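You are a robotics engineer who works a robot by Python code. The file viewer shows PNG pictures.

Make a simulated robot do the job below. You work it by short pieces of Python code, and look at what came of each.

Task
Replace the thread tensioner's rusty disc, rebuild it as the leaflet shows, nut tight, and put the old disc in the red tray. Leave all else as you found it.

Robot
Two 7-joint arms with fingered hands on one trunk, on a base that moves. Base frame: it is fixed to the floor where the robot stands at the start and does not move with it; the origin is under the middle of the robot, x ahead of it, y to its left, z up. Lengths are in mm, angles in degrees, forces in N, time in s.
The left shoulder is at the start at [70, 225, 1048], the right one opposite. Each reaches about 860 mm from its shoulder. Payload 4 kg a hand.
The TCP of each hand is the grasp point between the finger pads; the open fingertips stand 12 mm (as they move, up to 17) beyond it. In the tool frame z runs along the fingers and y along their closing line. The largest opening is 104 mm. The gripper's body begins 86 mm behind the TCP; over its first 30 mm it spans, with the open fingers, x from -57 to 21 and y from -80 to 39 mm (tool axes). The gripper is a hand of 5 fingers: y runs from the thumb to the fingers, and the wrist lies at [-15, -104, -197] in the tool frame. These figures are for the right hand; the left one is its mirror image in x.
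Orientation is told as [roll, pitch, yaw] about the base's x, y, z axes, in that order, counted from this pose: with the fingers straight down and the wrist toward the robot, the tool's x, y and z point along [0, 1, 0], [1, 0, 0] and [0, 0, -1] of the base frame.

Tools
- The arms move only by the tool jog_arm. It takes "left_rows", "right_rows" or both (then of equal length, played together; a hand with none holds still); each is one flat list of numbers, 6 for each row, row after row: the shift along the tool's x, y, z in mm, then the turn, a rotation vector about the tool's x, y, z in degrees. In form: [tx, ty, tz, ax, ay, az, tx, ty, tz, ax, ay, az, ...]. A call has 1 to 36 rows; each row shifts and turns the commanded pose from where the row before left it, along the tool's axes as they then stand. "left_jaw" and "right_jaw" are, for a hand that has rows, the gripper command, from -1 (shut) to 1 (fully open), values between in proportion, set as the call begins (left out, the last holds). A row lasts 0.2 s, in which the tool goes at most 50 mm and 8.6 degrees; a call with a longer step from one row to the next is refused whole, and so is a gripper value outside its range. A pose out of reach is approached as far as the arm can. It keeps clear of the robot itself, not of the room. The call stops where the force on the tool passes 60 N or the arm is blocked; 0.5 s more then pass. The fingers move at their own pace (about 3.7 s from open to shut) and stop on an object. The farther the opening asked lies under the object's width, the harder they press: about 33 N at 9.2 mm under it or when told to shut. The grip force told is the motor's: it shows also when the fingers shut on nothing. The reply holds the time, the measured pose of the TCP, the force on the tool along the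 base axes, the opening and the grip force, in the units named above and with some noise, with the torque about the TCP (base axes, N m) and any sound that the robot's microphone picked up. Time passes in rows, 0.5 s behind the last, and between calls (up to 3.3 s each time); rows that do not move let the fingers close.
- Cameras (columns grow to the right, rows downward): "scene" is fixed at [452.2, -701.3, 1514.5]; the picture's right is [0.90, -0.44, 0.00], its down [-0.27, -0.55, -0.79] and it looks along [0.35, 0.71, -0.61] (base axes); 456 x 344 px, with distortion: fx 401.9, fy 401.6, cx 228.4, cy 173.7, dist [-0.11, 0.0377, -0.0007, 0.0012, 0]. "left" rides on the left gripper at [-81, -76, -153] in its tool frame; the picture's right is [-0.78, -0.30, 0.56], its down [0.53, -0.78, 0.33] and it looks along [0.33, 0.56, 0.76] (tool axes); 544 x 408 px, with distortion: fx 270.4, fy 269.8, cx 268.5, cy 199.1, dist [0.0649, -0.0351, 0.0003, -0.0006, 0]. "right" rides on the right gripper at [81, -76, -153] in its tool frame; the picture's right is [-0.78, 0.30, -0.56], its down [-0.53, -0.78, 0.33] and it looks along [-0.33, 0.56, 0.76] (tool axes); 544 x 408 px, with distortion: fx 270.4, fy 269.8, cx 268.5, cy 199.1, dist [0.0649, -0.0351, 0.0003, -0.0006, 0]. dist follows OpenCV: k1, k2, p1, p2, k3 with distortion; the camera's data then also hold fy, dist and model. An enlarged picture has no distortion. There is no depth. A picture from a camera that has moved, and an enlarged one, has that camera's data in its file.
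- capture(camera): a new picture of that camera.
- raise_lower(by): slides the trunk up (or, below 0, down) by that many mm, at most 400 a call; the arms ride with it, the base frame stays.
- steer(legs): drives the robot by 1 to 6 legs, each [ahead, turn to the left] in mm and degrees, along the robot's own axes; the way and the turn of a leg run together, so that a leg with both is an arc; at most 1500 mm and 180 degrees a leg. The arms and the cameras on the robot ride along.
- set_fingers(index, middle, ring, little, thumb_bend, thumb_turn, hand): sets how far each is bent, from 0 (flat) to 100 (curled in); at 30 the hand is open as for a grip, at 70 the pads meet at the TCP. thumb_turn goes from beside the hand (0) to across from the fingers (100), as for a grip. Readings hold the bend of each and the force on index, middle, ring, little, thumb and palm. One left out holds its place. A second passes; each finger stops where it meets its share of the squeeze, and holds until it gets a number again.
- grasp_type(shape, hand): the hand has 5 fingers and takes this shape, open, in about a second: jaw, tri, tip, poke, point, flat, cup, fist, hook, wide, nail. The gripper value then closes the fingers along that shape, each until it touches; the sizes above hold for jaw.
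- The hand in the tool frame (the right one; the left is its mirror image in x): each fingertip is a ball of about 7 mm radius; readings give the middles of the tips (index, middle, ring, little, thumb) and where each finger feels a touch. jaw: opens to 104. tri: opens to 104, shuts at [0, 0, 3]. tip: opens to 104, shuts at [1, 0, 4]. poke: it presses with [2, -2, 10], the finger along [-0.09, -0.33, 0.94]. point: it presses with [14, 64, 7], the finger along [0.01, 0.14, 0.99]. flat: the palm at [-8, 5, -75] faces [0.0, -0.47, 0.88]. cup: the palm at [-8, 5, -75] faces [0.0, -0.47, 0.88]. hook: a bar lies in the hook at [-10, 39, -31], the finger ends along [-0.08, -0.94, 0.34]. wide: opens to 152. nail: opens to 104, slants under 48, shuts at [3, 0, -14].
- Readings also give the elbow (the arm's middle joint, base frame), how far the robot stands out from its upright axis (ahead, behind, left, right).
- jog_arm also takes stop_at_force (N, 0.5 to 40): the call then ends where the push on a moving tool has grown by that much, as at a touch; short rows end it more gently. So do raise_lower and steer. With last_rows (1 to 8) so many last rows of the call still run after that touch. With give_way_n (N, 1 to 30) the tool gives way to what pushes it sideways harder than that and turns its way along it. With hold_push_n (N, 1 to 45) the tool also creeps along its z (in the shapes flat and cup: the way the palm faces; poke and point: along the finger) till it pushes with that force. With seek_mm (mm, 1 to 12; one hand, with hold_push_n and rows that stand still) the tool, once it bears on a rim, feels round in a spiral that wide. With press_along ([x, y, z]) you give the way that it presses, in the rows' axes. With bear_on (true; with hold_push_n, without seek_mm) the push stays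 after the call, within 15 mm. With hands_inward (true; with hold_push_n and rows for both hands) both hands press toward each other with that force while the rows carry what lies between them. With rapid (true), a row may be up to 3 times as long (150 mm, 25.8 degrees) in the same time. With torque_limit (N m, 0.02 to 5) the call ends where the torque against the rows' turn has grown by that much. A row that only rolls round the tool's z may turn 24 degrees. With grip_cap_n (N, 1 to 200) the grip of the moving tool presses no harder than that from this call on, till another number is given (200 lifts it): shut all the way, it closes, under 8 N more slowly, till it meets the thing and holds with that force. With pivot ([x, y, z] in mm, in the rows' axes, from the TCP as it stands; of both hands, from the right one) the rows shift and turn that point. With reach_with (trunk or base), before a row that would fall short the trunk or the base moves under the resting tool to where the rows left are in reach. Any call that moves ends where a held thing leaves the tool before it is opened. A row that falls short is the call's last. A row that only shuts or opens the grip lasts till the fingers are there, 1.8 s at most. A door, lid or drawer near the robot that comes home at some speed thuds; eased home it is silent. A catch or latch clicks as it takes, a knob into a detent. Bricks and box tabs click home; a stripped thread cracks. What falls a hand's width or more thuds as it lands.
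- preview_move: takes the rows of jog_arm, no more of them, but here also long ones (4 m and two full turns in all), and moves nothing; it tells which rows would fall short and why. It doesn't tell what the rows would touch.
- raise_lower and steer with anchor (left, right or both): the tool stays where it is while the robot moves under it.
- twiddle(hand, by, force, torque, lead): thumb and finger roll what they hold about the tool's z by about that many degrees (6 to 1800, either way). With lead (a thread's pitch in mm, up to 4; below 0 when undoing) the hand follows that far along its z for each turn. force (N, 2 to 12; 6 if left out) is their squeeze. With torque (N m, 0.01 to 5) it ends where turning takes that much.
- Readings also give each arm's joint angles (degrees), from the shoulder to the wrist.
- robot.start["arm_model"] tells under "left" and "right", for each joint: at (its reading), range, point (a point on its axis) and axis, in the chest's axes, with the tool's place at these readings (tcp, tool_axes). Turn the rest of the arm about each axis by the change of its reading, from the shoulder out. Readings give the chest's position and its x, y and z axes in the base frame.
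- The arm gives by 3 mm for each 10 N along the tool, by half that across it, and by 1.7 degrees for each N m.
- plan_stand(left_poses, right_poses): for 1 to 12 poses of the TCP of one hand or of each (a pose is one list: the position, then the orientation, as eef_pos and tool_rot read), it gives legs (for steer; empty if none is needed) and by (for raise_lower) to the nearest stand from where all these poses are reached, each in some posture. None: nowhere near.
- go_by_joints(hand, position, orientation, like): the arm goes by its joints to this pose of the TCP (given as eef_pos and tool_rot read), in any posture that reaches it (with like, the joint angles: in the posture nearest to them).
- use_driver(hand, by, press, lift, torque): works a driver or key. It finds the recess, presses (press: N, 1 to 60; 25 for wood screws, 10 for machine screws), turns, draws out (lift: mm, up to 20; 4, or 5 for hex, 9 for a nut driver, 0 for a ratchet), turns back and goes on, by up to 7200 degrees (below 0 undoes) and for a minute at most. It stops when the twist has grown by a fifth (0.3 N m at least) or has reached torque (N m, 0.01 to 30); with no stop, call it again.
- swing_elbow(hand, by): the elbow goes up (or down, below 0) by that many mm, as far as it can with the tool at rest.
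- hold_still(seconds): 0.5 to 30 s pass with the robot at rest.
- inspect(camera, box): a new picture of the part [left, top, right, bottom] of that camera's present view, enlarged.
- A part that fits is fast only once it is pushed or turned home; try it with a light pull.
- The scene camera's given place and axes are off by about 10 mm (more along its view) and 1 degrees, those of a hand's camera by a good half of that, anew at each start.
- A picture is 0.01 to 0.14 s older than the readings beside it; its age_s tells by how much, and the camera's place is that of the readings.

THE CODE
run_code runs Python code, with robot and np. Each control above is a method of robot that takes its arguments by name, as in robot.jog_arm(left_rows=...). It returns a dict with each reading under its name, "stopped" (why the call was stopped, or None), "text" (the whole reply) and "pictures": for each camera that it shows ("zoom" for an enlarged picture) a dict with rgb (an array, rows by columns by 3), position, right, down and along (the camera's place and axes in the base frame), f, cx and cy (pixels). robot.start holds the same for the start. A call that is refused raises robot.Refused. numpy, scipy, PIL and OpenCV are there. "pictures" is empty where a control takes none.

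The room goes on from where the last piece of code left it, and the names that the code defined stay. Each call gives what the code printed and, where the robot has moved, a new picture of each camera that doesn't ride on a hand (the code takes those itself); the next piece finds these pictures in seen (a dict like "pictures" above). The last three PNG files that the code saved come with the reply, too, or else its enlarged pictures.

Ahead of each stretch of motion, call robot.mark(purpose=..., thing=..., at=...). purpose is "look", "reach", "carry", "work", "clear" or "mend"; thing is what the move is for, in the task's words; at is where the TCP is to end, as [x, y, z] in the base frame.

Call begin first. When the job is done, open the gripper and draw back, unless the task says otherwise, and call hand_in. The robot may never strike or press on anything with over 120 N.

Request:
begin()

```text
The code runs in /workdir/runs/start0.
time_s: 0.0
left_eef_pos: [446.4, 225.1, 1089.0]
left_tool_rot: [-0.1, 0.0, 0.0]
left_contact_force: [-0.2, 0.1, -0.3]
left_moment: [-0.01, 0.01, -0.01]
left_finger_gap: 103.6
left_gripper_force: 0.0
left_shape: jaw
left_bend: [30.0, 30.0, 30.0, 30.0, 30.0, 97.0]
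left_finger forces: [0.0, 0.1, 0.0, 0.0, 0.0, 0.0]
left_fingertips: [[-6.1, 57.8, 2.9], [10.4, 58.8, 4.6], [28.5, 60.1, -0.2], [42.6, 57.1, -19.4], [0.6, -59.2, 2.1]]
left_joint angles: [95.9, 50.6, -46.2, 118.6, 81.0, -115.2, 58.6]
left_elbow: [287.0, 470.1, 1086.3]
right_eef_pos: [501.8, -274.4, 1041.9]
right_tool_rot: [0.0, -0.1, 0.0]
right_contact_force: [-0.7, 0.3, 0.2]
right_moment: [-0.01, -0.01, 0.0]
right_finger_gap: 103.7
right_gripper_force: 0.0
right_shape: jaw
right_bend: [30.0, 30.0, 30.0, 30.0, 30.0, 97.0]
right_finger forces: [0.0, 0.0, 0.0, 0.0, 0.0, 0.1]
right_fingertips: [[5.9, 59.2, 2.8], [-11.1, 58.5, 3.2], [-28.7, 58.8, -0.4], [-42.6, 57.5, -19.2], [-0.3, -59.6, 1.7]]
right_joint angles: [74.7, 48.4, -30.0, 113.8, 64.7, -115.2, 42.0]
right_elbow: [293.6, -461.4, 1004.4]
trunk travel left (down, up): [-543.0, 397.0]
robot x, y, heading: [-2.9, -0.9, 0.2]
stands out: [577.0, 270.0, 550.0, 547.0]
chest position: [-0.5, -0.2, 1047.6]
chest axes: [[1.0, 0.0, -0.0002], [0.0, 1.0, 0.0], [0.0002, 0.0, 1.0]]
at 0 s; pictures: scene
```

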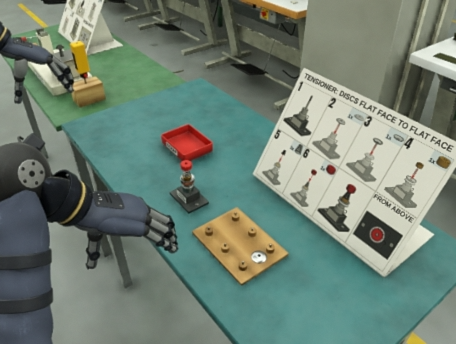

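```python
from PIL import Image
import cv2
def save(p,name):
    Image.fromarray(p['rgb']).save(name)
r=robot.inspect(camera='scene',box=[250,60,456,280]); z1=r['pictures']['zoom']; print(z1['rgb'].shape, {k:v for k,v in z1.items() if k!='rgb'}); save(z1,'a.png')
r=robot.inspect(camera='scene',box=[155,150,225,220]); z2=r['pictures']['zoom']; save(z2,'b.png')
r=robot.inspect(camera='scene',box=[185,200,295,290]); z3=r['pictures']['zoom']; save(z3,'c.png')
print(robot.start.keys()); print(robot.start['arm_model'])
```

```text
(347, 456, 3) {'position': array([ 452.2, -701.3, 1514.5]), 'right': array([ 0.8958, -0.4445,  0.    ]), 'down': array([-0.2729, -0.55  , -0.7893]), 'along': array([ 0.3508,  0.707 , -0.614 ]), 'f': 608.6, 'cx': 88.8, 'cy': 178.9, 'age_s': 0.045}
dict_keys(['stopped', 'text', 'time_s', 'left_eef_pos', 'left_tool_rot', 'left_contact_force', 'left_moment', 'left_finger_gap', 'left_gripper_force', 'left_shape', 'left_bend', 'left_finger forces', 'left_fingertips', 'left_joint angles', 'left_elbow', 'right_eef_pos', 'right_tool_rot', 'right_contact_force', 'right_moment', 'right_finger_gap', 'right_gripper_force', 'right_shape', 'right_bend', 'right_finger forces', 'right_fingertips', 'right_joint angles', 'right_elbow', 'trunk travel left (down, up)', 'robot x, y, heading', 'stands out', 'chest position', 'chest axes', 'pictures', 'arm_model'])
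{'left': {'at': [95.89, 50.58, -46.15, 118.64, 81.0, -115.17, 58.56], 'range': [[-66.0, 170.0], [-23.0, 147.0], [-147.0, 147.0], [2.0, 144.0], [-164.0, 164.0], [-115.0, 115.0], [-172.0, 172.0]], 'point': [[69.8, 155.0, 0.1], [69.8, 225.0, 0.1], [132.4, 301.5, 6.5], [287.9, 470.8, 36.6], [315.6, 403.3, 106.7], [341.2, 240.6, 238.2], [374.3, 240.6, 194.3]], 'axis': [[0.0, -1.0, 0.0], [-0.1029, 0.0, 0.9947], [-0.6316, -0.7725, -0.0653], [0.6065, -0.4399, -0.6623], [-0.1211, 0.7722, -0.6237], [-0.6812, -0.5217, -0.5136], [-0.6019, -0.0002, 0.7985]], 'slides': [False, False, False, False, False, False, False], 'tcp': [445.7, 225.6, 41.0], 'tool_axes': [[-0.0002, 1.0, 0.0001], [1.0, 0.0002, 0.0002], [0.0002, 0.0001, -1.0]]}, 'right': {'at': [74.69, 48.45, -30.03, 113.75, 64.74, -115.17, 41.99], 'range': [[-66.0, 170.0], [-23.0, 147.0], [-147.0, 147.0], [2.0, 144.0], [-164.0, 164.0], [-115.0, 115.0], [-172.0, 172.0]], 'point': [[69.8, -155.0, 0.1], [69.8, -225.0, 0.1], [133.2, -299.1, -17.2], [292.8, -465.3, -43.0], [337.2, -416.3, 33.6], [396.6, -288.7, 190.5], [429.7, -288.7, 146.6]], 'axis': [[0.0, -1.0, 0.0], [-0.2639, 0.0, -0.9646], [0.6398, -0.7483, -0.175], [-0.4928, -0.5742, 0.6537], [0.282, 0.6053, 0.7443], [0.5341, -0.7436, 0.4023], [0.6014, -0.0003, -0.7989]], 'slides': [False, False, False, False, False, False, False], 'tcp': [501.0, -273.7, -6.8], 'tool_axes': [[0.0005, 1.0, 0.0], [1.0, -0.0005, -0.0005], [-0.0005, 0.0, -1.0]]}}
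at 0 s; pictures: a.png, b.png, c.png
```

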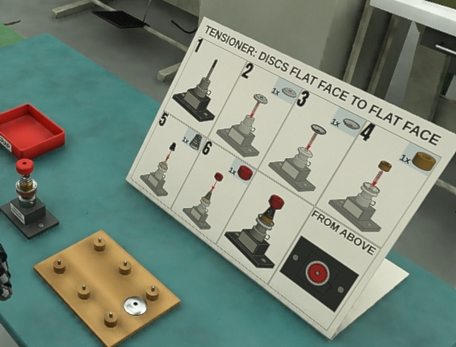

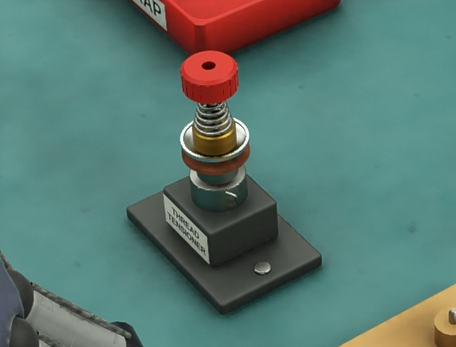

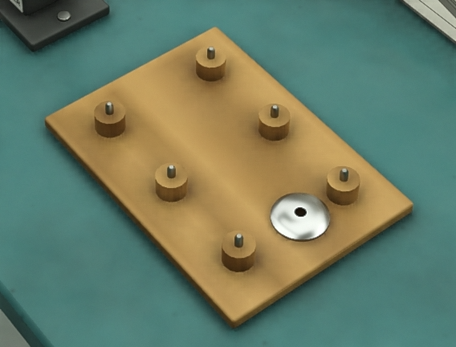

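```python
def zoom(cam,box,name=None,scale=2):
    r=robot.inspect(camera=cam,box=[float(b) for b in box]); z=r['pictures']['zoom']
    if name:
        im=Image.fromarray(z['rgb']); im=im.resize((int(im.width*scale),int(im.height*scale)),Image.LANCZOS); im.save(name)
    return z
zs=[zoom('scene',b) for b in ([275,80,345,150],[305,88,375,168],[340,100,410,190],[380,125,456,215],[255,135,320,200],[280,140,345,215],[310,165,380,245],[345,185,425,270])]
def mosaic(zs,name,cols=2,scale=1):
    h=max(z['rgb'].shape[0] for z in zs); w=max(z['rgb'].shape[1] for z in zs)
    rows=(len(zs)+cols-1)//cols
    M=np.zeros((rows*h,cols*w,3),np.uint8)
    for i,z in enumerate(zs):
        a=z['rgb']; M[(i//cols)*h:(i//cols)*h+a.shape[0],(i%cols)*w:(i%cols)*w+a.shape[1]]=a
    im=Image.fromarray(M); im=im.resize((int(im.width*scale),int(im.height*scale)),Image.LANCZOS); im.save(name)
mosaic(zs[:4],'a.png',scale=1.5); mosaic(zs[4:],'b.png',scale=1.5)
zt=zoom('scene',[165,155,210,200],'c.png')
```

```text
at 0 s; pictures: a.png, b.png, c.png
```

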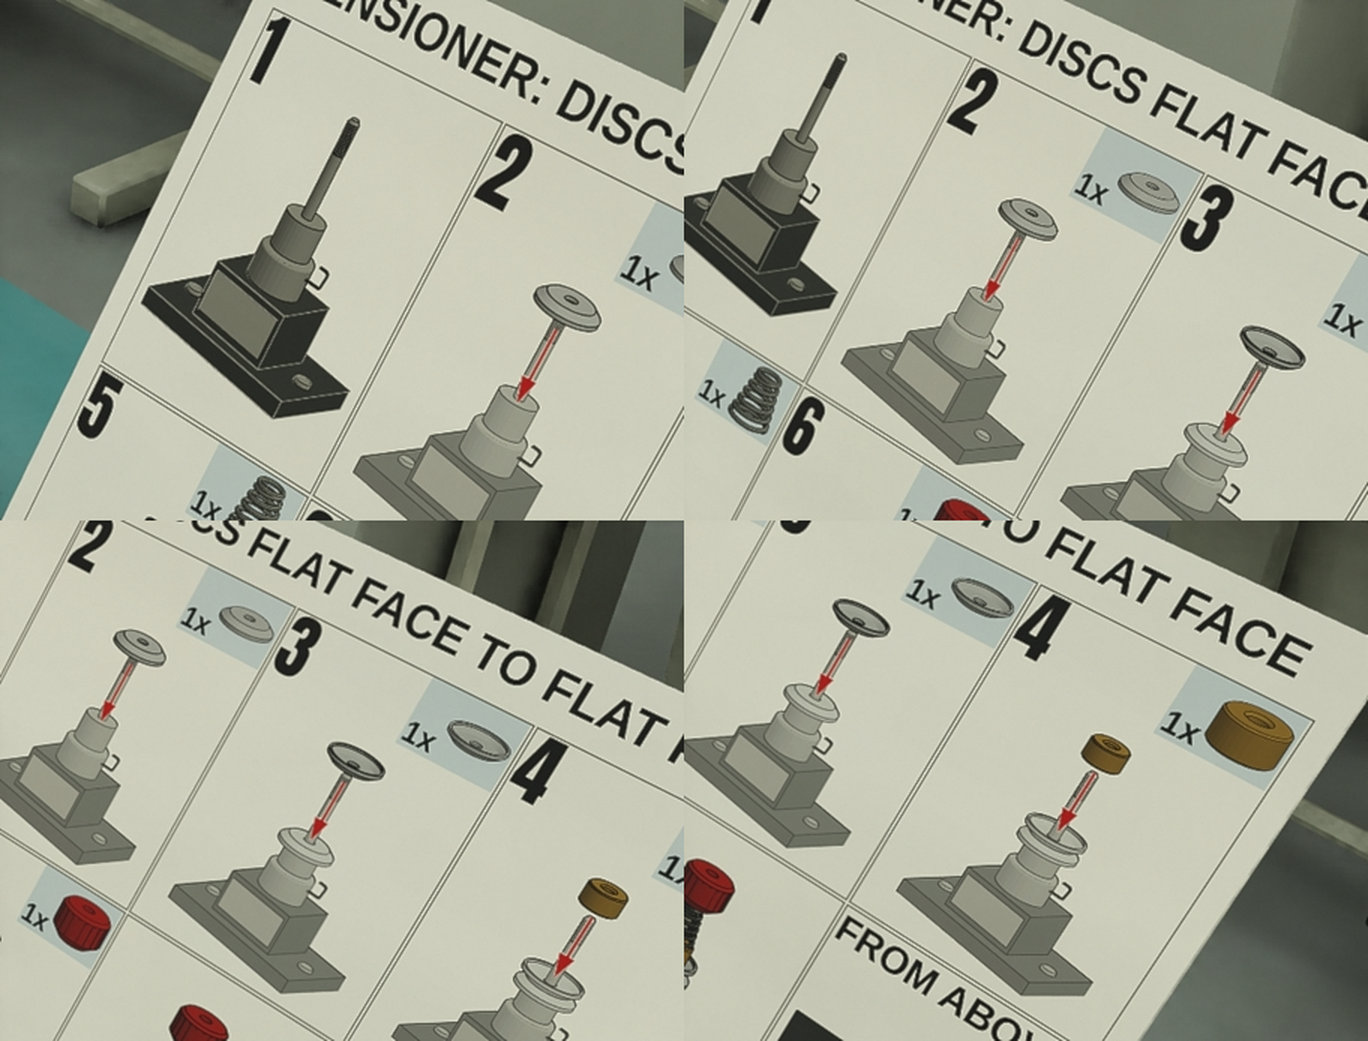

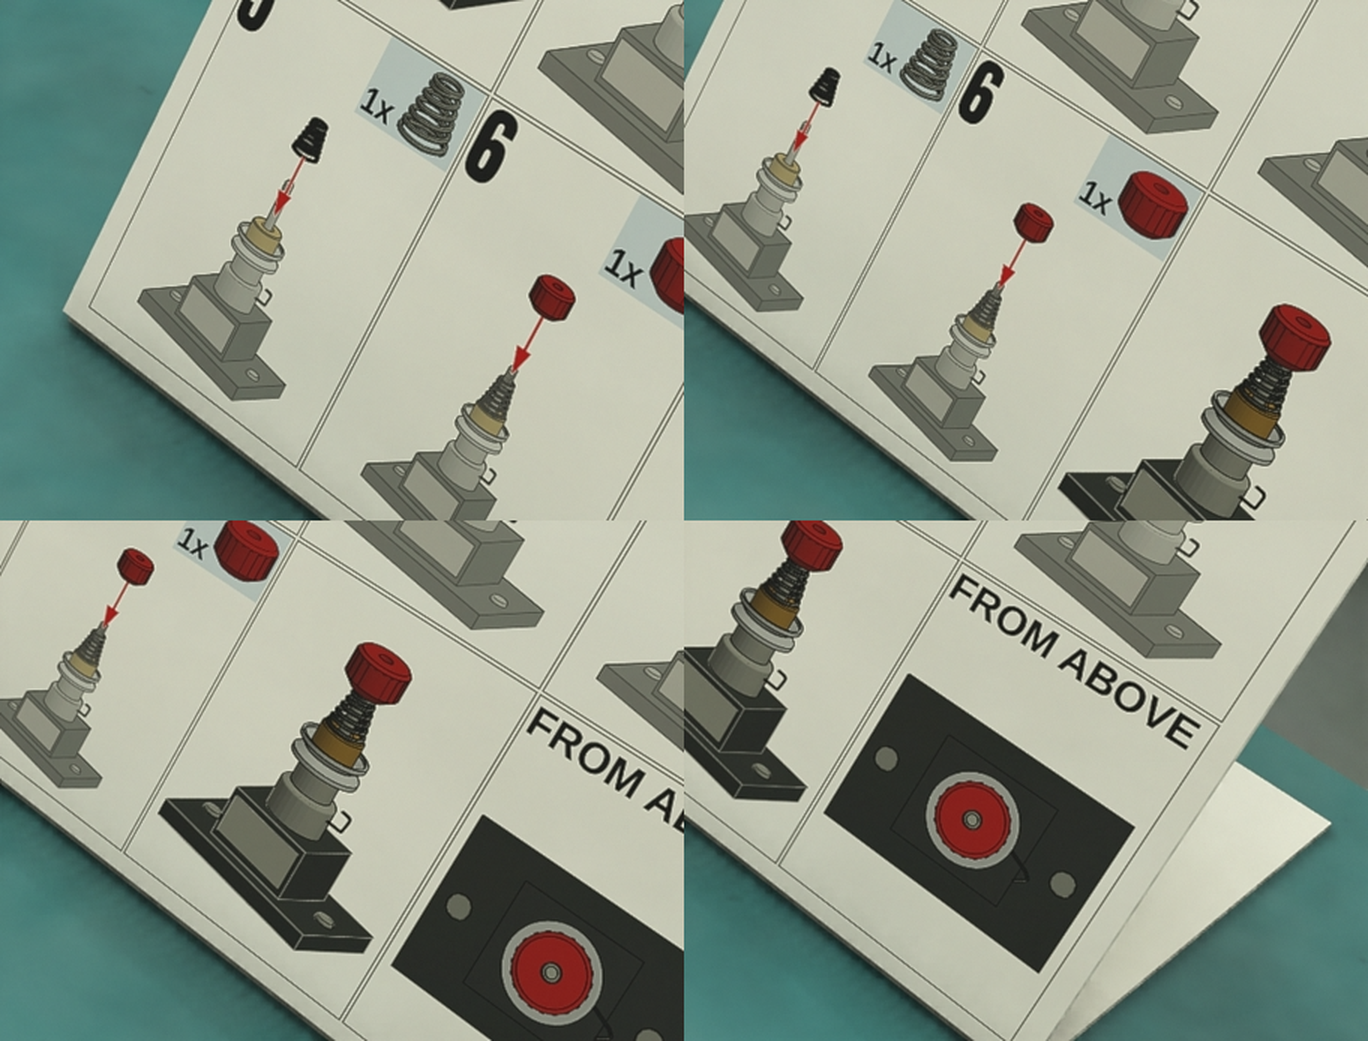

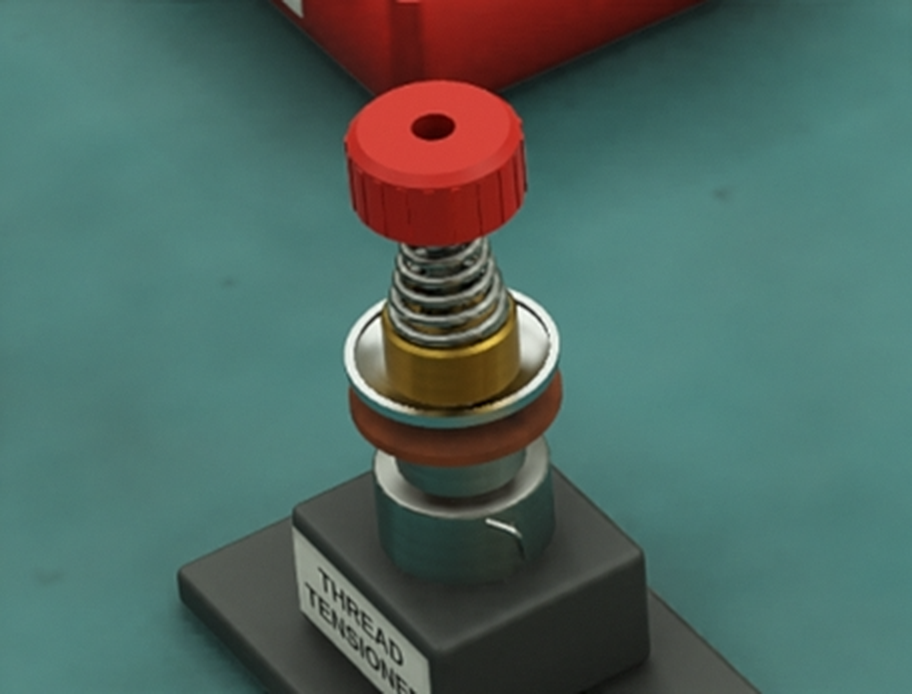

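```python
zd=zoom('scene',[243,243,278,270],'c.png')
cl=robot.capture(camera='left')['pictures']['left']; cr=robot.capture(camera='right')['pictures']['right']
mosaic([cl,cr],'a.png',scale=1.5)
print({k:v for k,v in cl.items() if k!='rgb'}); print({k:v for k,v in cr.items() if k!='rgb'})
print({k:v for k,v in robot.start['pictures']['scene'].items() if k!='rgb'})
ztray=zoom('scene',[150,115,225,170],'b.png')
```

```text
{'position': array([ 369.1,  145.4, 1241.6]), 'right': array([-0.298 , -0.7761, -0.5558]), 'down': array([-0.7774,  0.5352, -0.3307]), 'along': array([ 0.5541,  0.3335, -0.7628]), 'f': 270.4, 'cx': 268.5, 'cy': 199.1, 'fy': 269.8, 'dist': array([ 0.0649, -0.0351,  0.0003, -0.0006,  0.    ]), 'model': 'radial', 'age_s': 0.031}
{'position': array([ 425.3, -191.7, 1194.4]), 'right': array([ 0.2968, -0.7764,  0.556 ]), 'down': array([-0.7772, -0.5347, -0.3317]), 'along': array([ 0.5549, -0.3337, -0.7621]), 'f': 270.4, 'cx': 268.5, 'cy': 199.1, 'fy': 269.8, 'dist': array([ 0.0649, -0.0351,  0.0003, -0.0006,  0.    ]), 'model': 'radial', 'age_s': 0.039}
{'position': array([ 452.2, -701.3, 1514.5]), 'right': array([ 0.8958, -0.4445,  0.    ]), 'down': array([-0.2729, -0.55  , -0.7893]), 'along': array([ 0.3508,  0.707 , -0.614 ]), 'f': 401.9, 'cx': 228.4, 'cy': 173.7, 'fy': 401.6, 'dist': array([-0.11  ,  0.0377, -0.0007,  0.0012,  0.    ]), 'model': 'radial', 'age_s': 0.045}
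at 0 s; pictures: c.png, a.png, b.png
```

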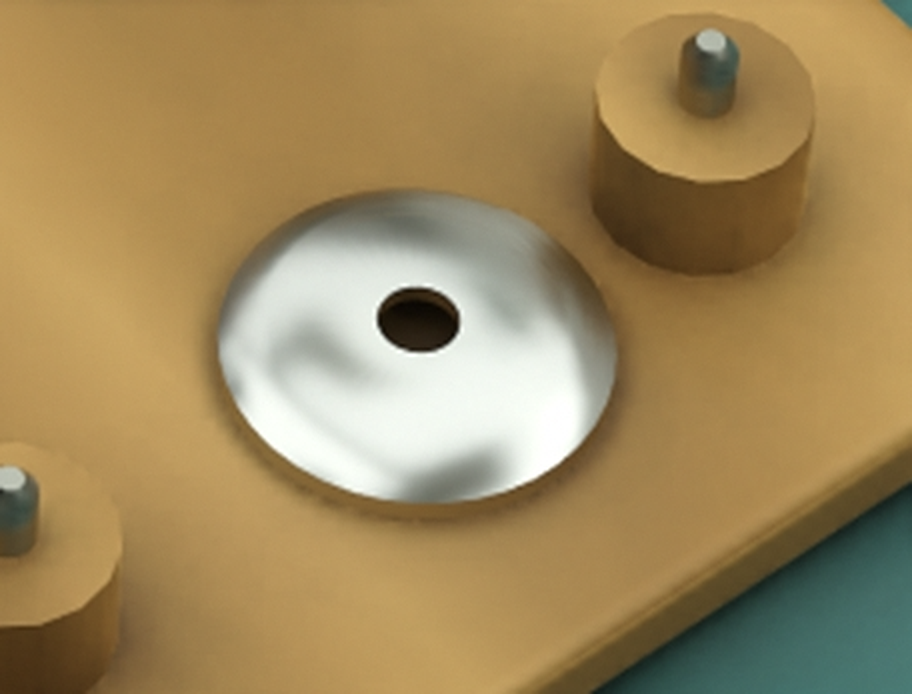

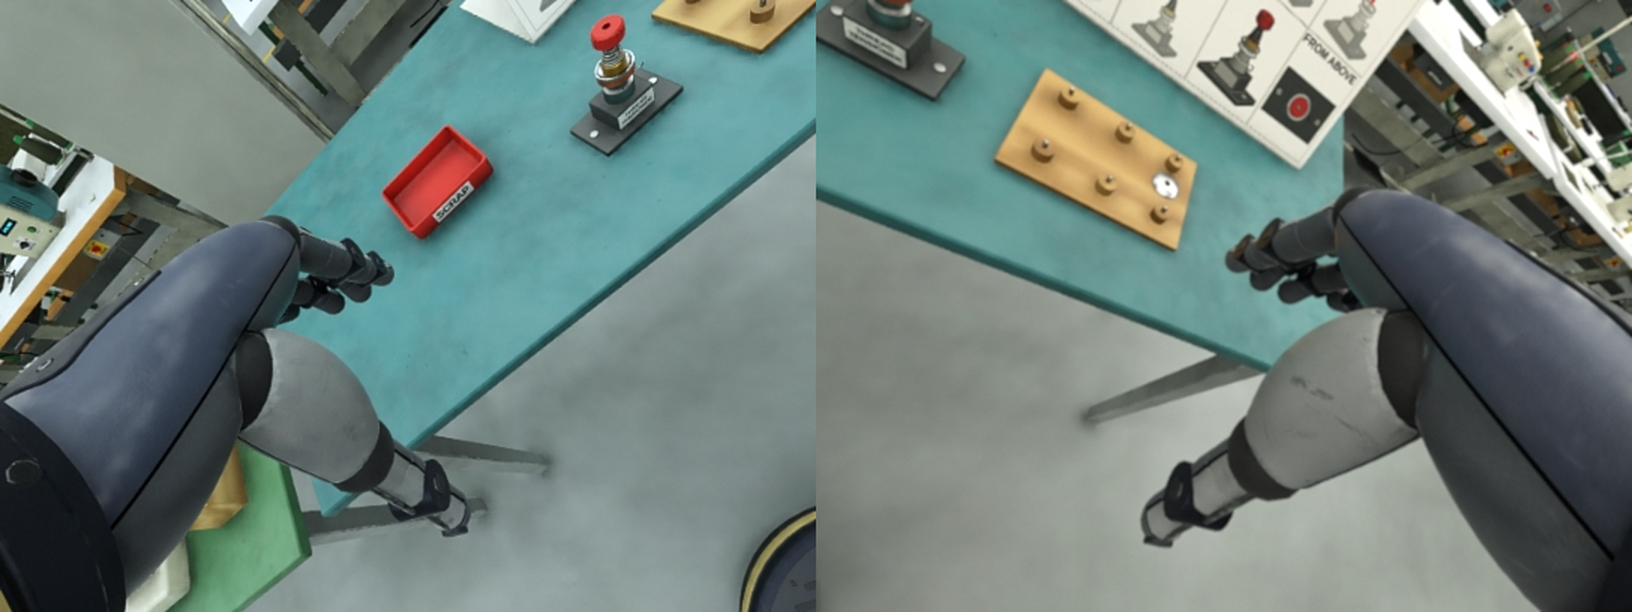

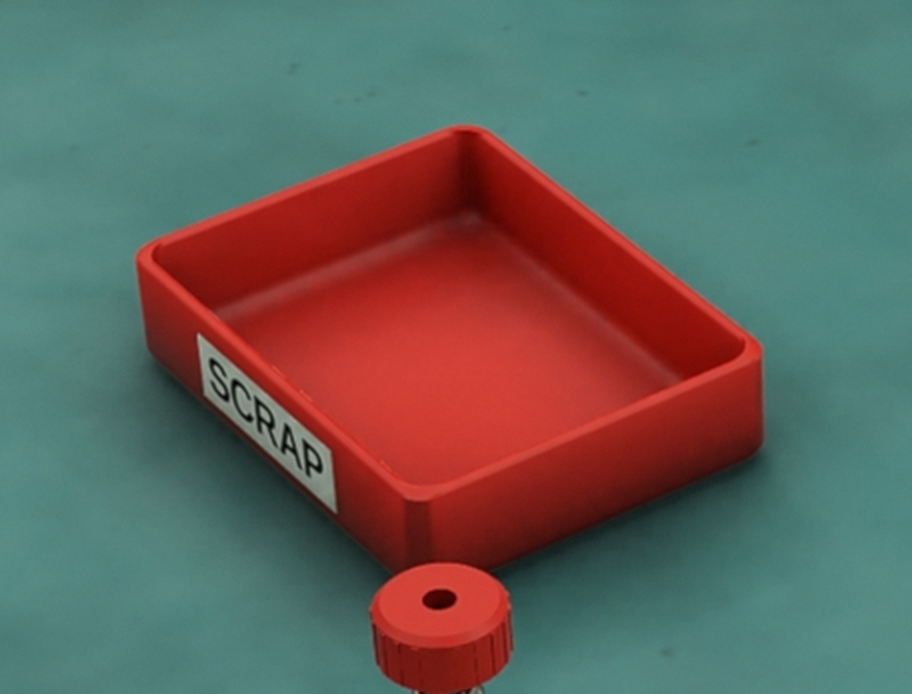

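```python
zl1=zoom('left',[360,0,490,110],'a.png')
zr1=zoom('right',[110,40,270,175],'b.png')
zr2=zoom('right',[0,0,110,80],None)
zl2=zoom('left',[430,0,544,60],None)
mosaic([zr2,zl2],'c.png',scale=1.5)
for z in (zl1,zr1,zr2,zl2,z2,z3,zt,zd): print(z['rgb'].shape,z['f'],z['cx'],z['cy'],z['along'])
```

```text
(410, 544, 3) 1030.0 -309.4 740.8 [ 0.5541  0.3335 -0.7628]
(410, 544, 3) 832.6 509.1 482.5 [ 0.5549 -0.3337 -0.7621]
(410, 544, 3) 1346.7 1309.5 980.8 [ 0.5549 -0.3337 -0.7621]
(410, 544, 3) 1284.9 -746.7 984.1 [ 0.5541  0.3335 -0.7628]
(347, 456, 3) 1979.4 418.1 117.2 [ 0.3508  0.707  -0.614 ]
(347, 456, 3) 1523.3 183.6 -100.0 [ 0.3508  0.707  -0.614 ]
(347, 456, 3) 3081.1 542.7 143.8 [ 0.3508  0.707  -0.614 ]
(347, 456, 3) 5071.5 -179.8 -879.0 [ 0.3508  0.707  -0.614 ]
at 0 s; pictures: a.png, b.png, c.png
```

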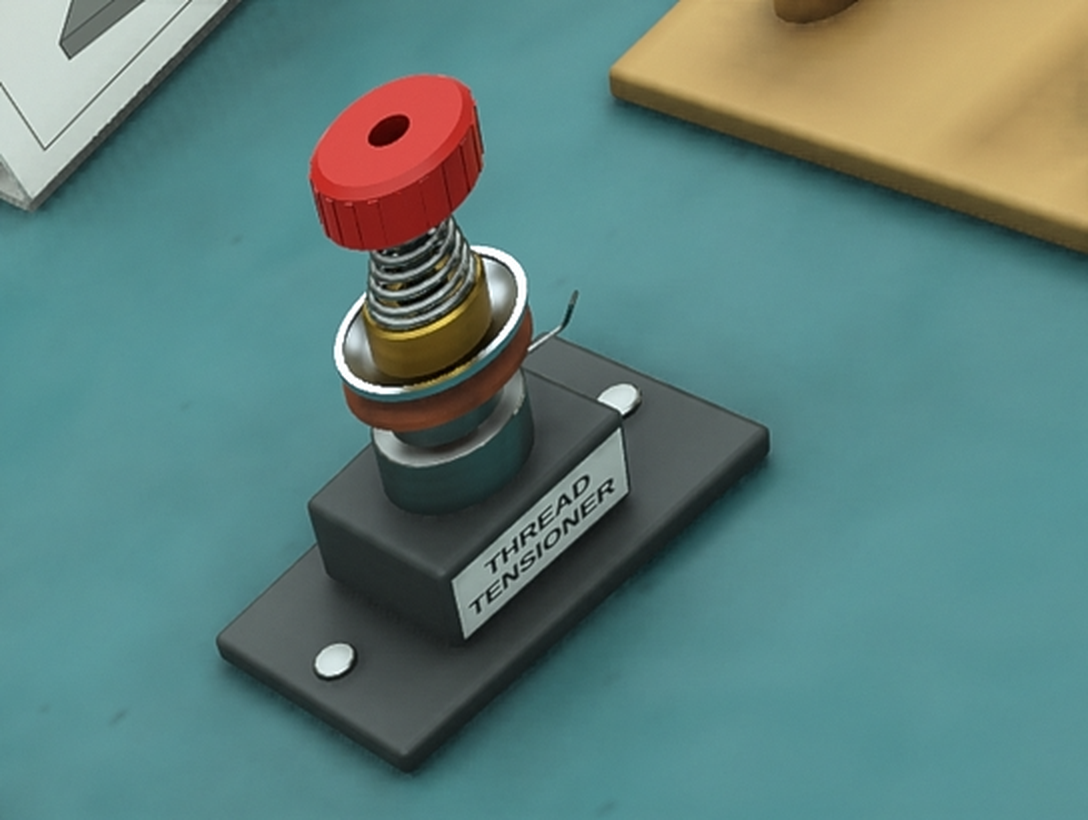

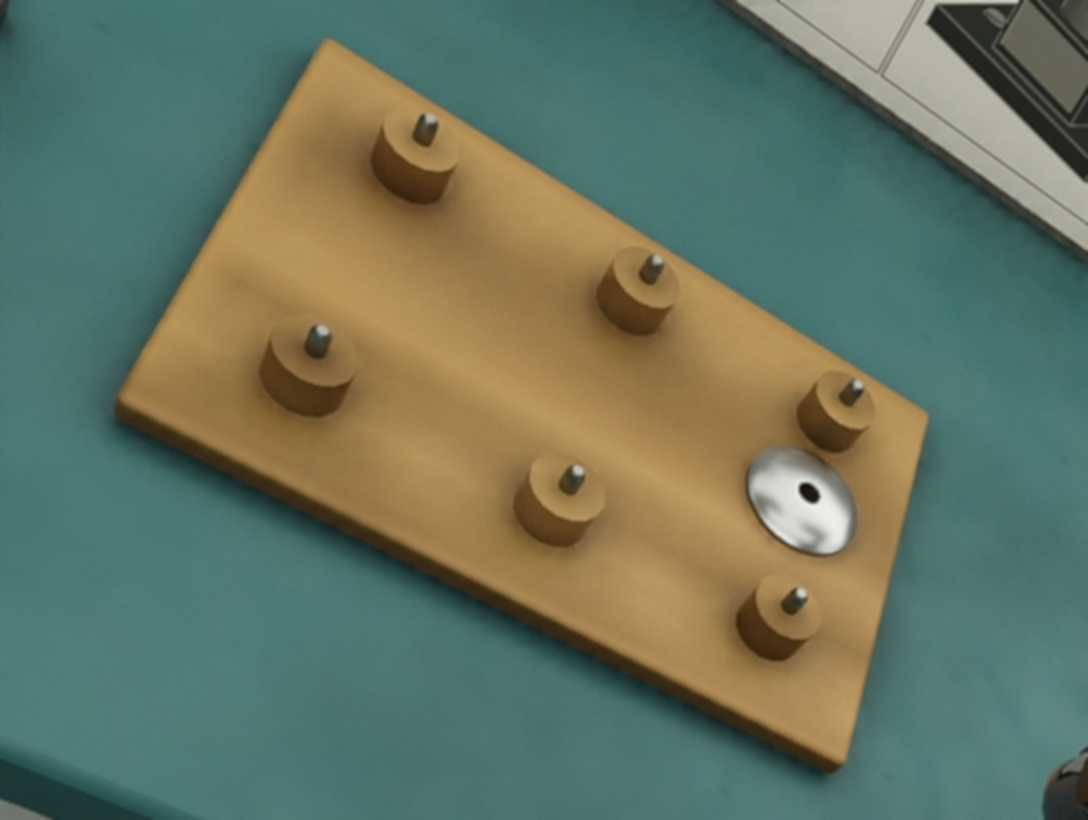

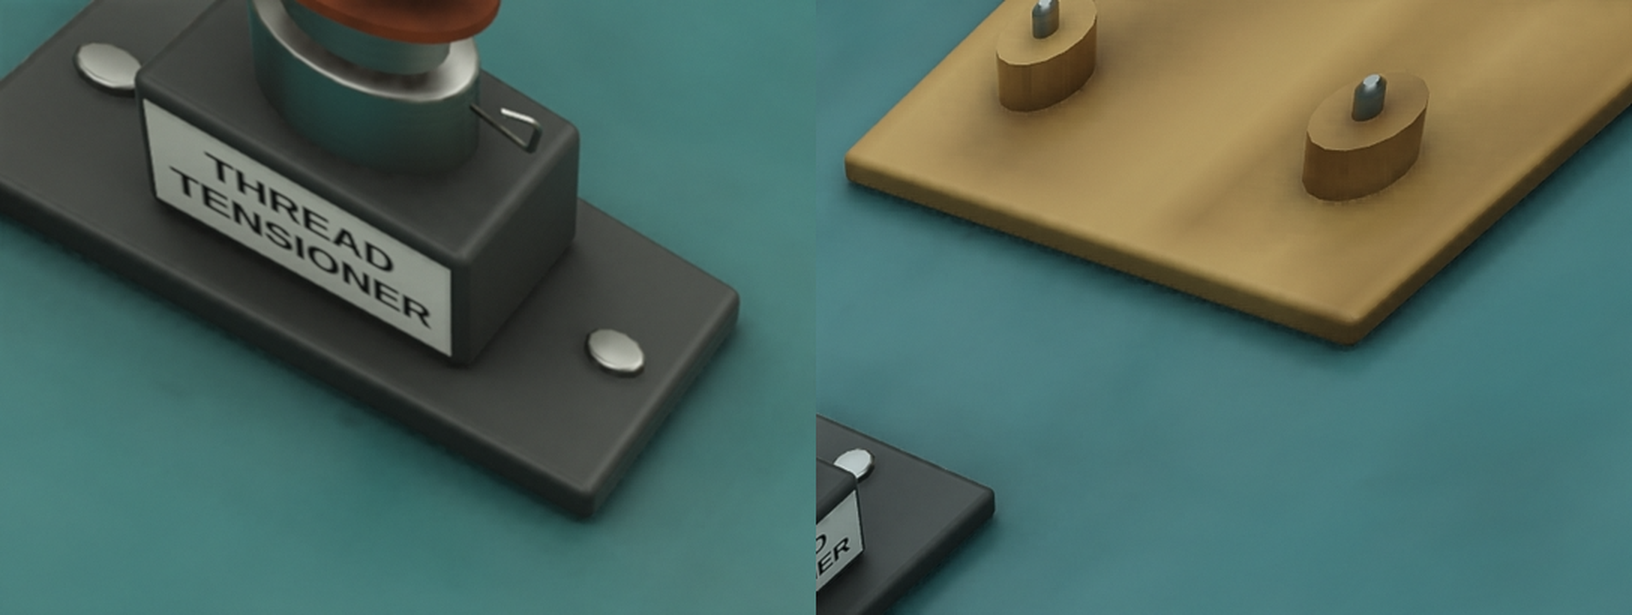

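```python
from scipy.spatial.transform import Rotation as Rot
from scipy.optimize import least_squares
np.set_printoptions(precision=2,suppress=True,linewidth=160)
R0=np.array([[0,1,0],[1,0,0],[0,0,-1.]]).T
def toolR(rpy): return Rot.from_euler('xyz',rpy,degrees=True).as_matrix()@R0
def camRT(z):
    R=np.array([z['right'],z['down'],z['along']]).T
    U,_,V=np.linalg.svd(R); return U@V,np.array(z['position'],float)
def px(U,V,s=1,ox=0,oy=0): return np.array([(U-ox+.5)/s-.5,(V-oy+.5)/s-.5])
OBS=[]
def ob(cam,z,name,uv,sig=1.0): OBS.append((cam,{k:v for k,v in z.items() if k!='rgb'},name,np.array(uv,float),sig))
for n,p in dict(A1=(211,49),A2=(274.5,106.5),A3=(344,170),B1=(109,103.5),B2=(171,167),B3=(239,236),D=(301,212)).items(): ob('scene',z3,n,p)
ob('scene',zd,'D',px(419,319,2));ob('scene',zd,'A3',px(711,41,2));ob('scene',zd,'B3',px(12,477,2))
ob('scene',zt,'N',px(433,127,2)); ob('scene',z2,'RR',(262.5,267.5))
ob('left',zl1,'N',px(389,130,2));ob('left',zl1,'RL',px(335,660,2));ob('left',zl1,'RR',px(620,399,2))
ob('left',zl2,'B1',px(1372,81,1.5,816));ob('left',zl2,'A1',px(1047,3,1.5,816),2)
for n,p in dict(A1=(429,120),A2=(656,261),A3=(856,386),B1=(321,331),B2=(577,471),B3=(800,594),D=(809,492)).items(): ob('right',zr1,n,px(*p,2))
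ob('right',zr2,'RL',px(108,65,1.5));ob('right',zr2,'RR',px(616,351,1.5))
CAL={c:np.zeros(6) for c in ('scene','left','right')}
def corr(cam,z,cal=None):
    c=(cal or CAL)[cam]; R,t=camRT(z)
    return R@Rot.from_rotvec(np.radians(c[3:])).as_matrix(), t+R@c[:3]
def proj(cam,z,P,cal=None):
    R,t=corr(cam,z,cal); q=(np.asarray(P,float)-t)@R
    return np.stack([z['f']*q[...,0]/q[...,2]+z['cx'], z['f']*q[...,1]/q[...,2]+z['cy']],-1)
def ray(cam,z,uv):
    R,t=corr(cam,z); d=R@np.array([(uv[0]-z['cx'])/z['f'],(uv[1]-z['cy'])/z['f'],1]); return t,d/np.linalg.norm(d)
def tri(rays):
    A=np.zeros((3,3));b=np.zeros(3)
    for t,d in rays:
        M=np.eye(3)-np.outer(d,d);A+=M;b+=M@t
    return np.linalg.solve(A,b)
def onz(cam,z,uv,h):
    t,d=ray(cam,z,uv); return t+d*(h-t[2])/d[2]
def BA(extra=None,verbose=True):
    global CAL,PT
    names=sorted({o[2] for o in OBS}); cams=['scene','left','right']
    P0=[tri([ray(o[0],o[1],o[3]) for o in OBS if o[2]==n]) for n in names]
    x0=np.r_[np.concatenate([CAL[c] for c in cams]),np.ravel(P0)]
    def un(x): return {c:x[6*i:6*i+6] for i,c in enumerate(cams)},{n:x[18+3*i:21+3*i] for i,n in enumerate(names)}
    def f(x):
        cal,P=un(x); r=[(proj(o[0],o[1],P[o[2]],cal)-o[3])/o[4] for o in OBS]
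        r+=[cal['scene']/np.array([6,6,10,.6,.6,.6]),cal['left']/np.array([3,3,5,.35,.35,.35]),cal['right']/np.array([3,3,5,.35,.35,.35])]
        if extra: r+=extra(cal,P)
        return np.concatenate([np.ravel(a) for a in r])
    s=least_squares(f,x0); CAL,PT=un(s.x)
    C=np.linalg.inv(s.jac.T@s.jac); sd=np.sqrt(np.diag(C)); 
    if verbose:
        print('cost',s.cost,'n',len(s.fun)); 
        for i,c in enumerate(cams): print(c,CAL[c],sd[6*i:6*i+6])
        for i,n in enumerate(names): print(n,PT[n],sd[18+3*i:21+3*i])
        for i,o in enumerate(OBS):
            e=s.fun[2*i:2*i+2]
            if np.linalg.norm(e)>2: print('res',i,o[0],o[2],e)
BA()
```

```text
cost 4.826442227792775 n 70
scene [ 0.83  1.74 10.91 -0.26 -0.2   0.1 ] [4.92 4.69 7.4  0.33 0.35 0.3 ]
left [-2.41 -0.65 -4.77  0.15 -0.03 -0.39] [2.68 2.68 3.72 0.3  0.3  0.24]
right [-0.25  1.87  4.22 -0.22  0.07  0.18] [2.6  2.49 3.98 0.3  0.3  0.23]
A1 [ 760.16 -111.42  877.01] [5.35 3.07 5.64]
A2 [ 771.   -169.69  877.04] [5.28 3.29 5.52]
A3 [ 782.44 -227.77  876.17] [5.29 3.59 5.45]
B1 [ 688.06 -124.78  876.64] [4.61 2.99 5.48]
B2 [ 698.9  -183.43  876.36] [4.59 3.19 5.35]
B3 [ 710.12 -241.85  875.7 ] [4.58 3.5  5.29]
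D [ 752.71 -232.91  862.73] [5.02 3.57 5.53]
N [692.4    5.86 961.6 ] [4.75 2.83 4.79]
RL [685.51  41.02 862.57] [4.83 3.03 5.84]
RR [699.13 -28.88 861.49] [4.87 2.94 5.77]
at 0 s; pictures: none, as the robot has not moved
```

```python
def circ(c,r,n=72):
    a=np.linspace(0,2*np.pi,n); return np.array(c,float)+r*np.c_[np.cos(a),np.sin(a),0*a]
def overlay(cam,z,curves,name,scale=2,pts=()):
    im=cv2.resize(z['rgb'],None,fx=scale,fy=scale,interpolation=cv2.INTER_CUBIC)
    cols=[(255,255,0),(0,255,0),(255,0,255),(0,255,255),(255,128,0),(80,80,255)]
    for i,c in enumerate(curves):
        uv=(proj(cam,z,c)+.5)*scale-.5
        cv2.polylines(im,[np.round(uv*16).astype(np.int32)],False,cols[i%6],1,cv2.LINE_AA,4)
    for p in pts:
        uv=(proj(cam,z,p)+.5)*scale-.5; cv2.drawMarker(im,tuple(int(round(v)) for v in uv),(0,255,0),cv2.MARKER_CROSS,12,1)
    if name: Image.fromarray(im).save(name)
    return {'rgb':im}
def fitcirc(views,xy=None,z0=930,r0=12,zfix=None,rfix=None,c0=None):
    # views: list of (cam,z,[uv...]); horizontal circle
    def un(x):
        x=list(x); c=list(xy) if xy is not None else [x.pop(0),x.pop(0)]
        h=zfix if zfix is not None else x.pop(0); r=rfix if rfix is not None else x.pop(0); return np.array(c),h,r
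    def f(x):
        c,h,r=un(x); return [np.linalg.norm(onz(cam,z,uv,h)[:2]-c)-r for cam,z,uvs in views for uv in uvs]
    if c0 is None and xy is None: c0=np.mean([onz(views[0][0],views[0][1],uv,zfix or z0)[:2] for uv in views[0][2]],0)
    x0=([] if xy is not None else list(c0))+([] if zfix is not None else [z0])+([] if rfix is not None else [r0])
    s=least_squares(f,x0); c,h,r=un(s.x); return np.r_[c,h],r,np.sqrt(np.mean(s.fun**2))
def P2(l,s=2,ox=0,oy=0): return [px(u,v,s,ox,oy) for u,v in l]
N=PT['N']
print('upper disc rim',fitcirc([('scene',zt,P2([(344,355),(365,314),(358,387),(400,413),(450,419),(500,408),(545,376),(560,340),(540,304)])),('left',zl1,P2([(335,350),(345,317),(350,384),(390,394),(440,383),(490,349),(520,310),(527,280),(510,253),(480,245)]))]))
print('rusty bottom',fitcirc([('scene',zt,P2([(350,410),(370,442),(410,462),(455,466),(505,455),(545,428),(563,392)])),('left',zl1,P2([(344,395),(360,421),(400,431),(450,420),(500,385),(528,345)]))]))
print('nut bottom',fitcirc([('scene',zt,P2([(352,200),(375,229),(410,243),(445,245),(485,235),(520,205)])),('left',zl1,P2([(322,228),(340,246),(375,250),(420,235),(460,205),(482,165)]))]))
print('spacer top',fitcirc([('scene',zt,P2([(383,320),(400,345),(450,358),(495,346),(517,315)])),('left',zl1,P2([(364,315),(380,337),(405,339),(440,327),(470,303),(485,272)]))]))
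print('collar top',fitcirc([('scene',zt,P2([(374,465),(395,500),(460,518),(520,502),(551,460)])),('left',zl1,P2([(371,435),(385,461),(420,467),(470,451),(510,419),(525,385)]))]))
print('new disc',fitcirc([('scene',zd,P2([(218,345),(250,262),(330,205),(415,189),(510,210),(590,272),(617,350),(585,430),(500,489),(415,503),(320,482),(245,422)])),('right',zr1,P2([(747,485),(757,457),(785,447),(825,460),(851,493),(856,525),(843,549),(818,555),(780,542),(755,513)]))],z0=858))
print('peg A3 top',fitcirc([('scene',zd,P2([(595,92),(620,42),(700,12),(780,38),(814,100),(790,153),(710,181),(630,156)])),('right',zr1,P2([(810,395),(822,372),(850,372),(872,395),(873,420),(850,430),(822,417)]))],z0=870))
```

```text
upper disc rim (array([692.62,   5.96, 919.4 ]), np.float64(16.32367857049389), np.float64(0.3216393423651573))
rusty bottom (array([692.67,   6.09, 909.7 ]), np.float64(16.123170081282264), np.float64(0.3034374341078019))
nut bottom (array([692.57,   5.95, 949.37]), np.float64(12.843507869447427), np.float64(0.12930284218102203))
spacer top (array([692.7 ,   5.89, 925.72]), np.float64(10.088080755029827), np.float64(0.1113562198682792))
collar top (array([692.91,   6.14, 897.03]), np.float64(13.585562521604547), np.float64(0.20967814775799545))
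new disc (array([ 752.56, -232.89,  859.51]), np.float64(16.423861187066496), np.float64(0.3763000567598393))
peg A3 top (array([ 782.51, -227.5 ,  869.14]), np.float64(9.56767172546663), np.float64(0.6756463392444118))
at 0 s; pictures: none, as the robot has not moved
```

```python
print('tray rim',[onz('scene',ztray,px(u,v,2),873) for u,v in [(135,255),(470,120),(770,345),(415,505)]])
print('tray bottom',[onz('scene',ztray,px(u,v,2),851) for u,v in [(146,350),(764,450)]])
print('board',[onz('scene',z3,(u,v),857) for u,v in [(45,119),(216,27),(413,204),(234,321)]])
print('leaflet foot',[onz('scene',z1,(u,v),851) for u,v in [(126,181),(332,339)]])
zf=zoom('scene',[0,0,456,344],'a.png')
for i in range(4):
    r=robot.capture(camera='left'); print(r['pictures']['left']['position'],r['pictures']['left']['along'].tolist(),r.get('left_eef_pos'),r.get('left_tool_rot'),r.get('time_s'))
print(r.keys())
poses=[[692,6,960,0,0,-30],[692,6,915,0,0,-30],[692,6,1000,0,0,-30],[688,-125,878,0,0,-30],[760,-111,878,0,0,-30],[699,-183,878,0,0,-30],[771,-170,878,0,0,-30],[752,-233,862,0,0,-45],[735,160,880,0,0,-20]]
print(robot.plan_stand(left_poses=poses)['text'])
```

```text
tray rim [array([716.38, 282.87, 873.  ]), array([812.15, 305.06, 873.  ]), array([837.24, 178.6 , 873.  ]), array([739.03, 155.5 , 873.  ])]
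tray bottom [array([713.98, 274.86, 851.  ]), array([830.65, 169.03, 851.  ])]
board [array([ 656.46, -101.82,  857.  ]), array([781.77, -76.49, 857.  ]), array([ 813.46, -251.56,  857.  ]), array([ 689.39, -275.92,  857.  ])]
leaflet foot [array([879.03,  20.29, 851.  ]), array([ 957.82, -390.37,  851.  ])]
[ 369.1  145.4 1241.6] [0.5541, 0.3335, -0.7628] None None None
[ 369.1  145.4 1241.6] [0.5541, 0.3335, -0.7628] None None None
[ 369.1  145.4 1241.6] [0.5541, 0.3335, -0.7628] None None None
[ 369.1  145.4 1241.6] [0.5541, 0.3335, -0.7628] None None None
dict_keys(['stopped', 'text', 'taken', 'pictures'])
legs: [[0.0, -45.0], [212.1, 0.0], [0.0, 45.0]]
by: 0.0
at 0 s; pictures: scene, a.png
```

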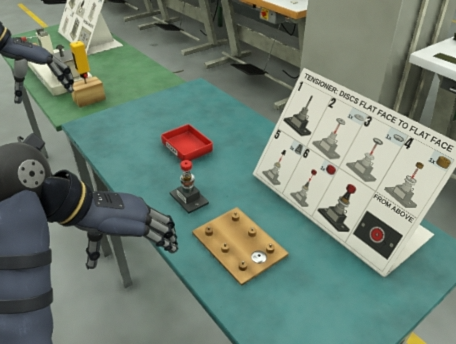

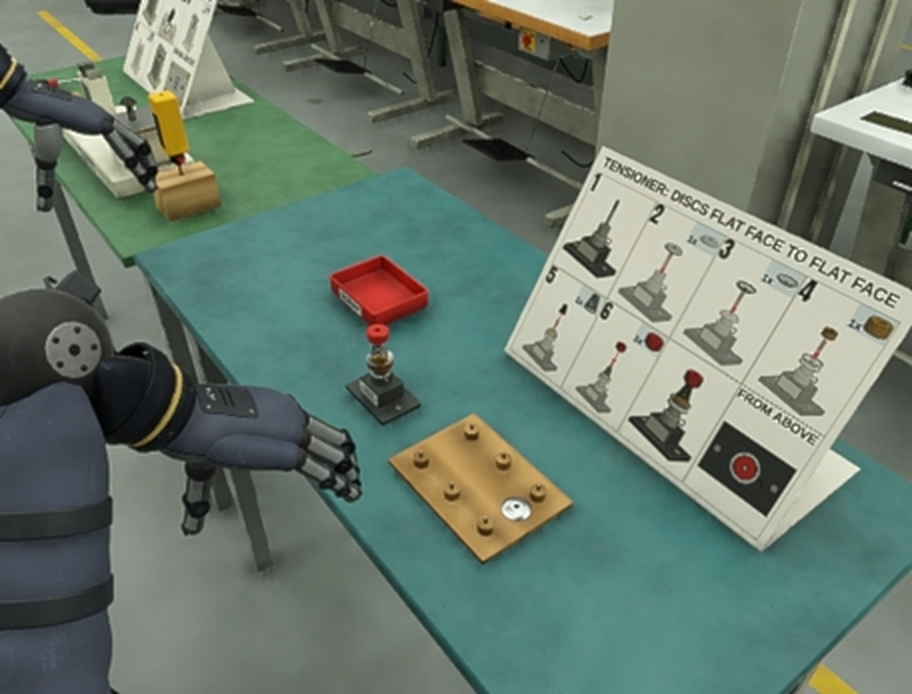

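```python
print('edge',[onz('scene',zf,px(u,v,2),851) for u,v in [(135,257),(480,692)]])
AM=robot.start['arm_model']
def fk(side,q):
    m=AM[side]; R=np.eye(3); t=np.zeros(3); pts=[]
    for i in range(7):
        p=R@np.array(m['point'][i])+t; a=R@np.array(m['axis'][i]); pts.append(p)
        Q=Rot.from_rotvec(a/np.linalg.norm(a)*np.radians(q[i]-m['at'][i])).as_matrix()
        R=Q@R; t=Q@(t-p)+p
    return R@np.array(m['tcp'])+t, R@np.array(m['tool_axes']).T, pts
def ik(side,p,R,q0=None):
    m=AM[side]; rg=np.array(m['range']); mid=rg.mean(1); hw=(rg[:,1]-rg[:,0])/2
    q0=np.clip(np.array(m['at']) if q0 is None else q0,rg[:,0]+.1,rg[:,1]-.1)
    def f(q):
        P,Q,_=fk(side,q); return np.r_[P-p,Rot.from_matrix(Q@R.T).as_rotvec()*300,((q-mid)/hw)**3*1.0]
    s=least_squares(f,q0,bounds=(rg[:,0],rg[:,1])); return s.x,np.linalg.norm(s.fun[:6])
poses=[[692,6,1000,0,0,-25],[692,6,915,0,0,-25],[688,-125,878,0,0,-25],[771,-170,878,0,0,-25],[752,-233,862,0,0,-40],[776,225,870,0,0,-10]]
for ahead,turn,up in [(120,-20,0),(120,-20,150),(160,-25,100),(160,-25,200),(200,-20,200)]:
    th=np.radians(turn); bx=ahead*np.sin(th)/th; by=ahead*(1-np.cos(th))/th
    Rb=Rot.from_euler('z',th).as_matrix(); c=np.array([bx,by,1048+up]); print(ahead,turn,up,c)
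    for p in poses:
        q,e=ik('left',Rb.T@(np.array(p[:3])-c),Rb.T@toolR(p[3:])); print('  ',np.round(q),round(e,1),np.round(Rb@fk('left',q)[2][3]+c))
```

```text
edge [array([456.47, 516.26, 851.  ]), array([ 623.85, -393.39,  851.  ])]
120 -20 0 [ 117.58  -20.73 1048.  ]
   [110.  57. -86. 113.  79. -81.  52.] 0.0 [ 525.  353. 1115.]
   [ 95.  59. -84. 118.  67. -76.  56.] 0.0 [ 527.  361. 1066.]
   [ 94.  37. -90. 107.  60. -76.  69.] 0.0 [ 581.  243. 1067.]
   [ 90.  26. -85.  83.  59. -72.  55.] 0.0 [ 590.  183. 1048.]
   [ 85.  19. -80.  76.  61. -67.  39.] 0.0 [ 589.  140. 1025.]
   [ 66.  81. -60. 104.  68. -66.  35.] 0.0 [ 433.  448. 1030.]
120 -20 150 [ 117.58  -20.73 1198.  ]
   [ 81.  60. -80. 119.  57. -73.  57.] 0.0 [ 525.  363. 1174.]
   [ 63.  58. -73. 117.  44. -69.  58.] 0.0 [ 514.  361. 1115.]
   [ 65.  35. -80. 103.  36. -73.  67.] 0.0 [ 561.  241. 1084.]
   [ 67.  24. -75.  78.  39. -66.  53.] 0.0 [ 569.  177. 1080.]
   [ 65.  16. -73.  70.  43. -59.  37.] 0.0 [ 562.  132. 1068.]
   [ 35.  75. -48.  99.  52. -49.  41.] 0.0 [ 431.  440. 1126.]
160 -25 100 [ 154.97  -34.36 1148.  ]
   [ 90.  72. -80. 131.  65. -79.  60.] 0.0 [ 554.  367. 1152.]
   [ 68.  72. -73. 131.  50. -73.  63.] 0.0 [ 548.  369. 1107.]
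   [ 75.  46. -87. 119.  42. -79.  77.] 0.0 [ 622.  242. 1087.]
   [ 74.  37. -82.  97.  45. -72.  64.] 0.0 [ 632.  194. 1077.]
   [ 70.  29. -77.  90.  46. -67.  49.] 0.0 [ 629.  152. 1051.]
   [ 26.  98. -47. 112.  58. -40.  51.] 0.0 [ 451.  439. 1182.]
160 -25 200 [ 154.97  -34.36 1248.  ]
   [ 64.  71. -71. 131.  47. -72.  63.] 0.0 [ 547.  369. 1198.]
   [ 42.  67. -63. 125.  33. -66.  64.] 0.0 [ 533.  364. 1146.]
   [ 51.  42. -75. 112.  25. -75.  71.] 0.0 [ 586.  243. 1092.]
   [ 56.  33. -72.  90.  31. -67.  60.] 0.0 [ 601.  187. 1093.]
   [ 54.  25. -69.  82.  33. -60.  44.] 0.0 [ 595.  143. 1074.]
   [ 15.  88. -47. 105.  41. -34.  61.] 0.0 [ 471.  430. 1225.]
200 -20 200 [ 195.96  -34.55 1248.  ]
   [ 69.  65. -78. 135.  45. -76.  68.] 0.0 [ 579.  373. 1195.]
   [ 46.  61. -69. 129.  29. -71.  66.] 0.0 [ 558.  370. 1131.]
   [ 53.  36. -80. 114.  23. -79.  74.] 0.0 [ 610.  243. 1083.]
   [ 57.  28. -76.  94.  28. -71.  63.] 0.0 [ 625.  193. 1088.]
   [ 55.  19. -74.  85.  31. -63.  48.] 0.0 [ 617.  149. 1070.]
   [ 15.  84. -45. 111.  37. -40.  61.] 0.0 [ 475.  451. 1205.]
at 0 s; pictures: none, as the robot has not moved
```

```python
LOG=[]
def show(r,full=False):
    global LAST
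    LAST=r; LOG.append({k:v for k,v in r.items() if k!='pictures'})
    if full: print(r['text']); return r
    known={'time_s','trunk travel left (down, up)','robot x, y, heading','stands out','chest position','chest axes'}
    print('t',r['time_s'],'pos',r['left_eef_pos'],'rot',r['left_tool_rot'],'F',r['left_contact_force'],'gap',r['left_finger_gap'],'grip',r['left_gripper_force'],'ff',r['left_finger forces'],'stop',r['stopped'])
    for l in r['text'].split('\n'):
        k=l.split(':')[0]
        if k not in robot.start and not k.startswith('right_'): print('   |',l)
    return r
robot.mark(purpose='reach',thing='nut',at=[692,6,958])
r=show(robot.steer(legs=[[120,-20]]))
r=show(robot.grasp_type(shape='tip',hand='left'),True)
```

```text
t 1.8 pos [618.4, 34.4, 1088.4] rot [-0.1, 0.1, -20.2] F [0.7, 0.2, 0.6] gap 103.6 grip 0.1 ff [0.0, 0.0, 0.0, 0.0, 0.0, 0.0] stop None
time_s: 2.7
left_eef_pos: [618.3, 34.1, 1088.7]
left_tool_rot: [-0.1, 0.0, -20.2]
left_contact_force: [0.2, -1.1, 1.2]
left_moment: [0.0, 0.0, 0.01]
left_finger_gap: 97.7
left_gripper_force: 0.0
left_shape: tip
left_bend: [31.0, 90.0, 92.0, 93.0, 30.0, 97.0]
left_finger forces: [0.0, 0.1, 0.0, 0.0, 0.0, 0.1]
left_fingertips: [[0.0, 58.0, 2.5], [8.7, -3.8, -43.0], [25.7, -9.0, -50.0], [35.9, -9.1, -56.3], [0.6, -59.2, 2.1]]
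left_joint angles: [95.9, 50.5, -46.2, 118.6, 80.9, -115.2, 58.6]
left_elbow: [556.0, 318.8, 1084.7]
right_eef_pos: [495.9, -452.3, 1040.6]
right_tool_rot: [0.0, 0.1, -20.3]
right_contact_force: [0.0, 0.3, 0.3]
right_moment: [0.01, 0.0, -0.02]
right_finger_gap: 103.7
right_gripper_force: 0.0
right_shape: jaw
right_bend: [30.0, 30.0, 30.0, 30.0, 30.0, 97.0]
right_finger forces: [0.0, 0.0, 0.0, 0.0, 0.1, 0.0]
right_fingertips: [[5.9, 59.2, 2.8], [-11.1, 58.5, 3.2], [-28.7, 58.8, -0.4], [-42.6, 57.5, -19.2], [-0.3, -59.6, 1.7]]
right_joint angles: [74.6, 48.5, -30.0, 113.8, 64.8, -115.1, 42.0]
right_elbow: [232.1, -562.0, 1004.2]
trunk travel left (down, up): [-543.0, 397.0]
robot x, y, heading: [120.5, -23.6, -20.4]
stands out: [577.0, 270.0, 549.0, 547.0]
chest position: [121.6, -22.7, 1049.2]
chest axes: [[0.9382, -0.3461, -0.0002], [0.3461, 0.9382, 0.0001], [0.0002, -0.0001, 1.0]]
at 3 s; pictures: scene
```

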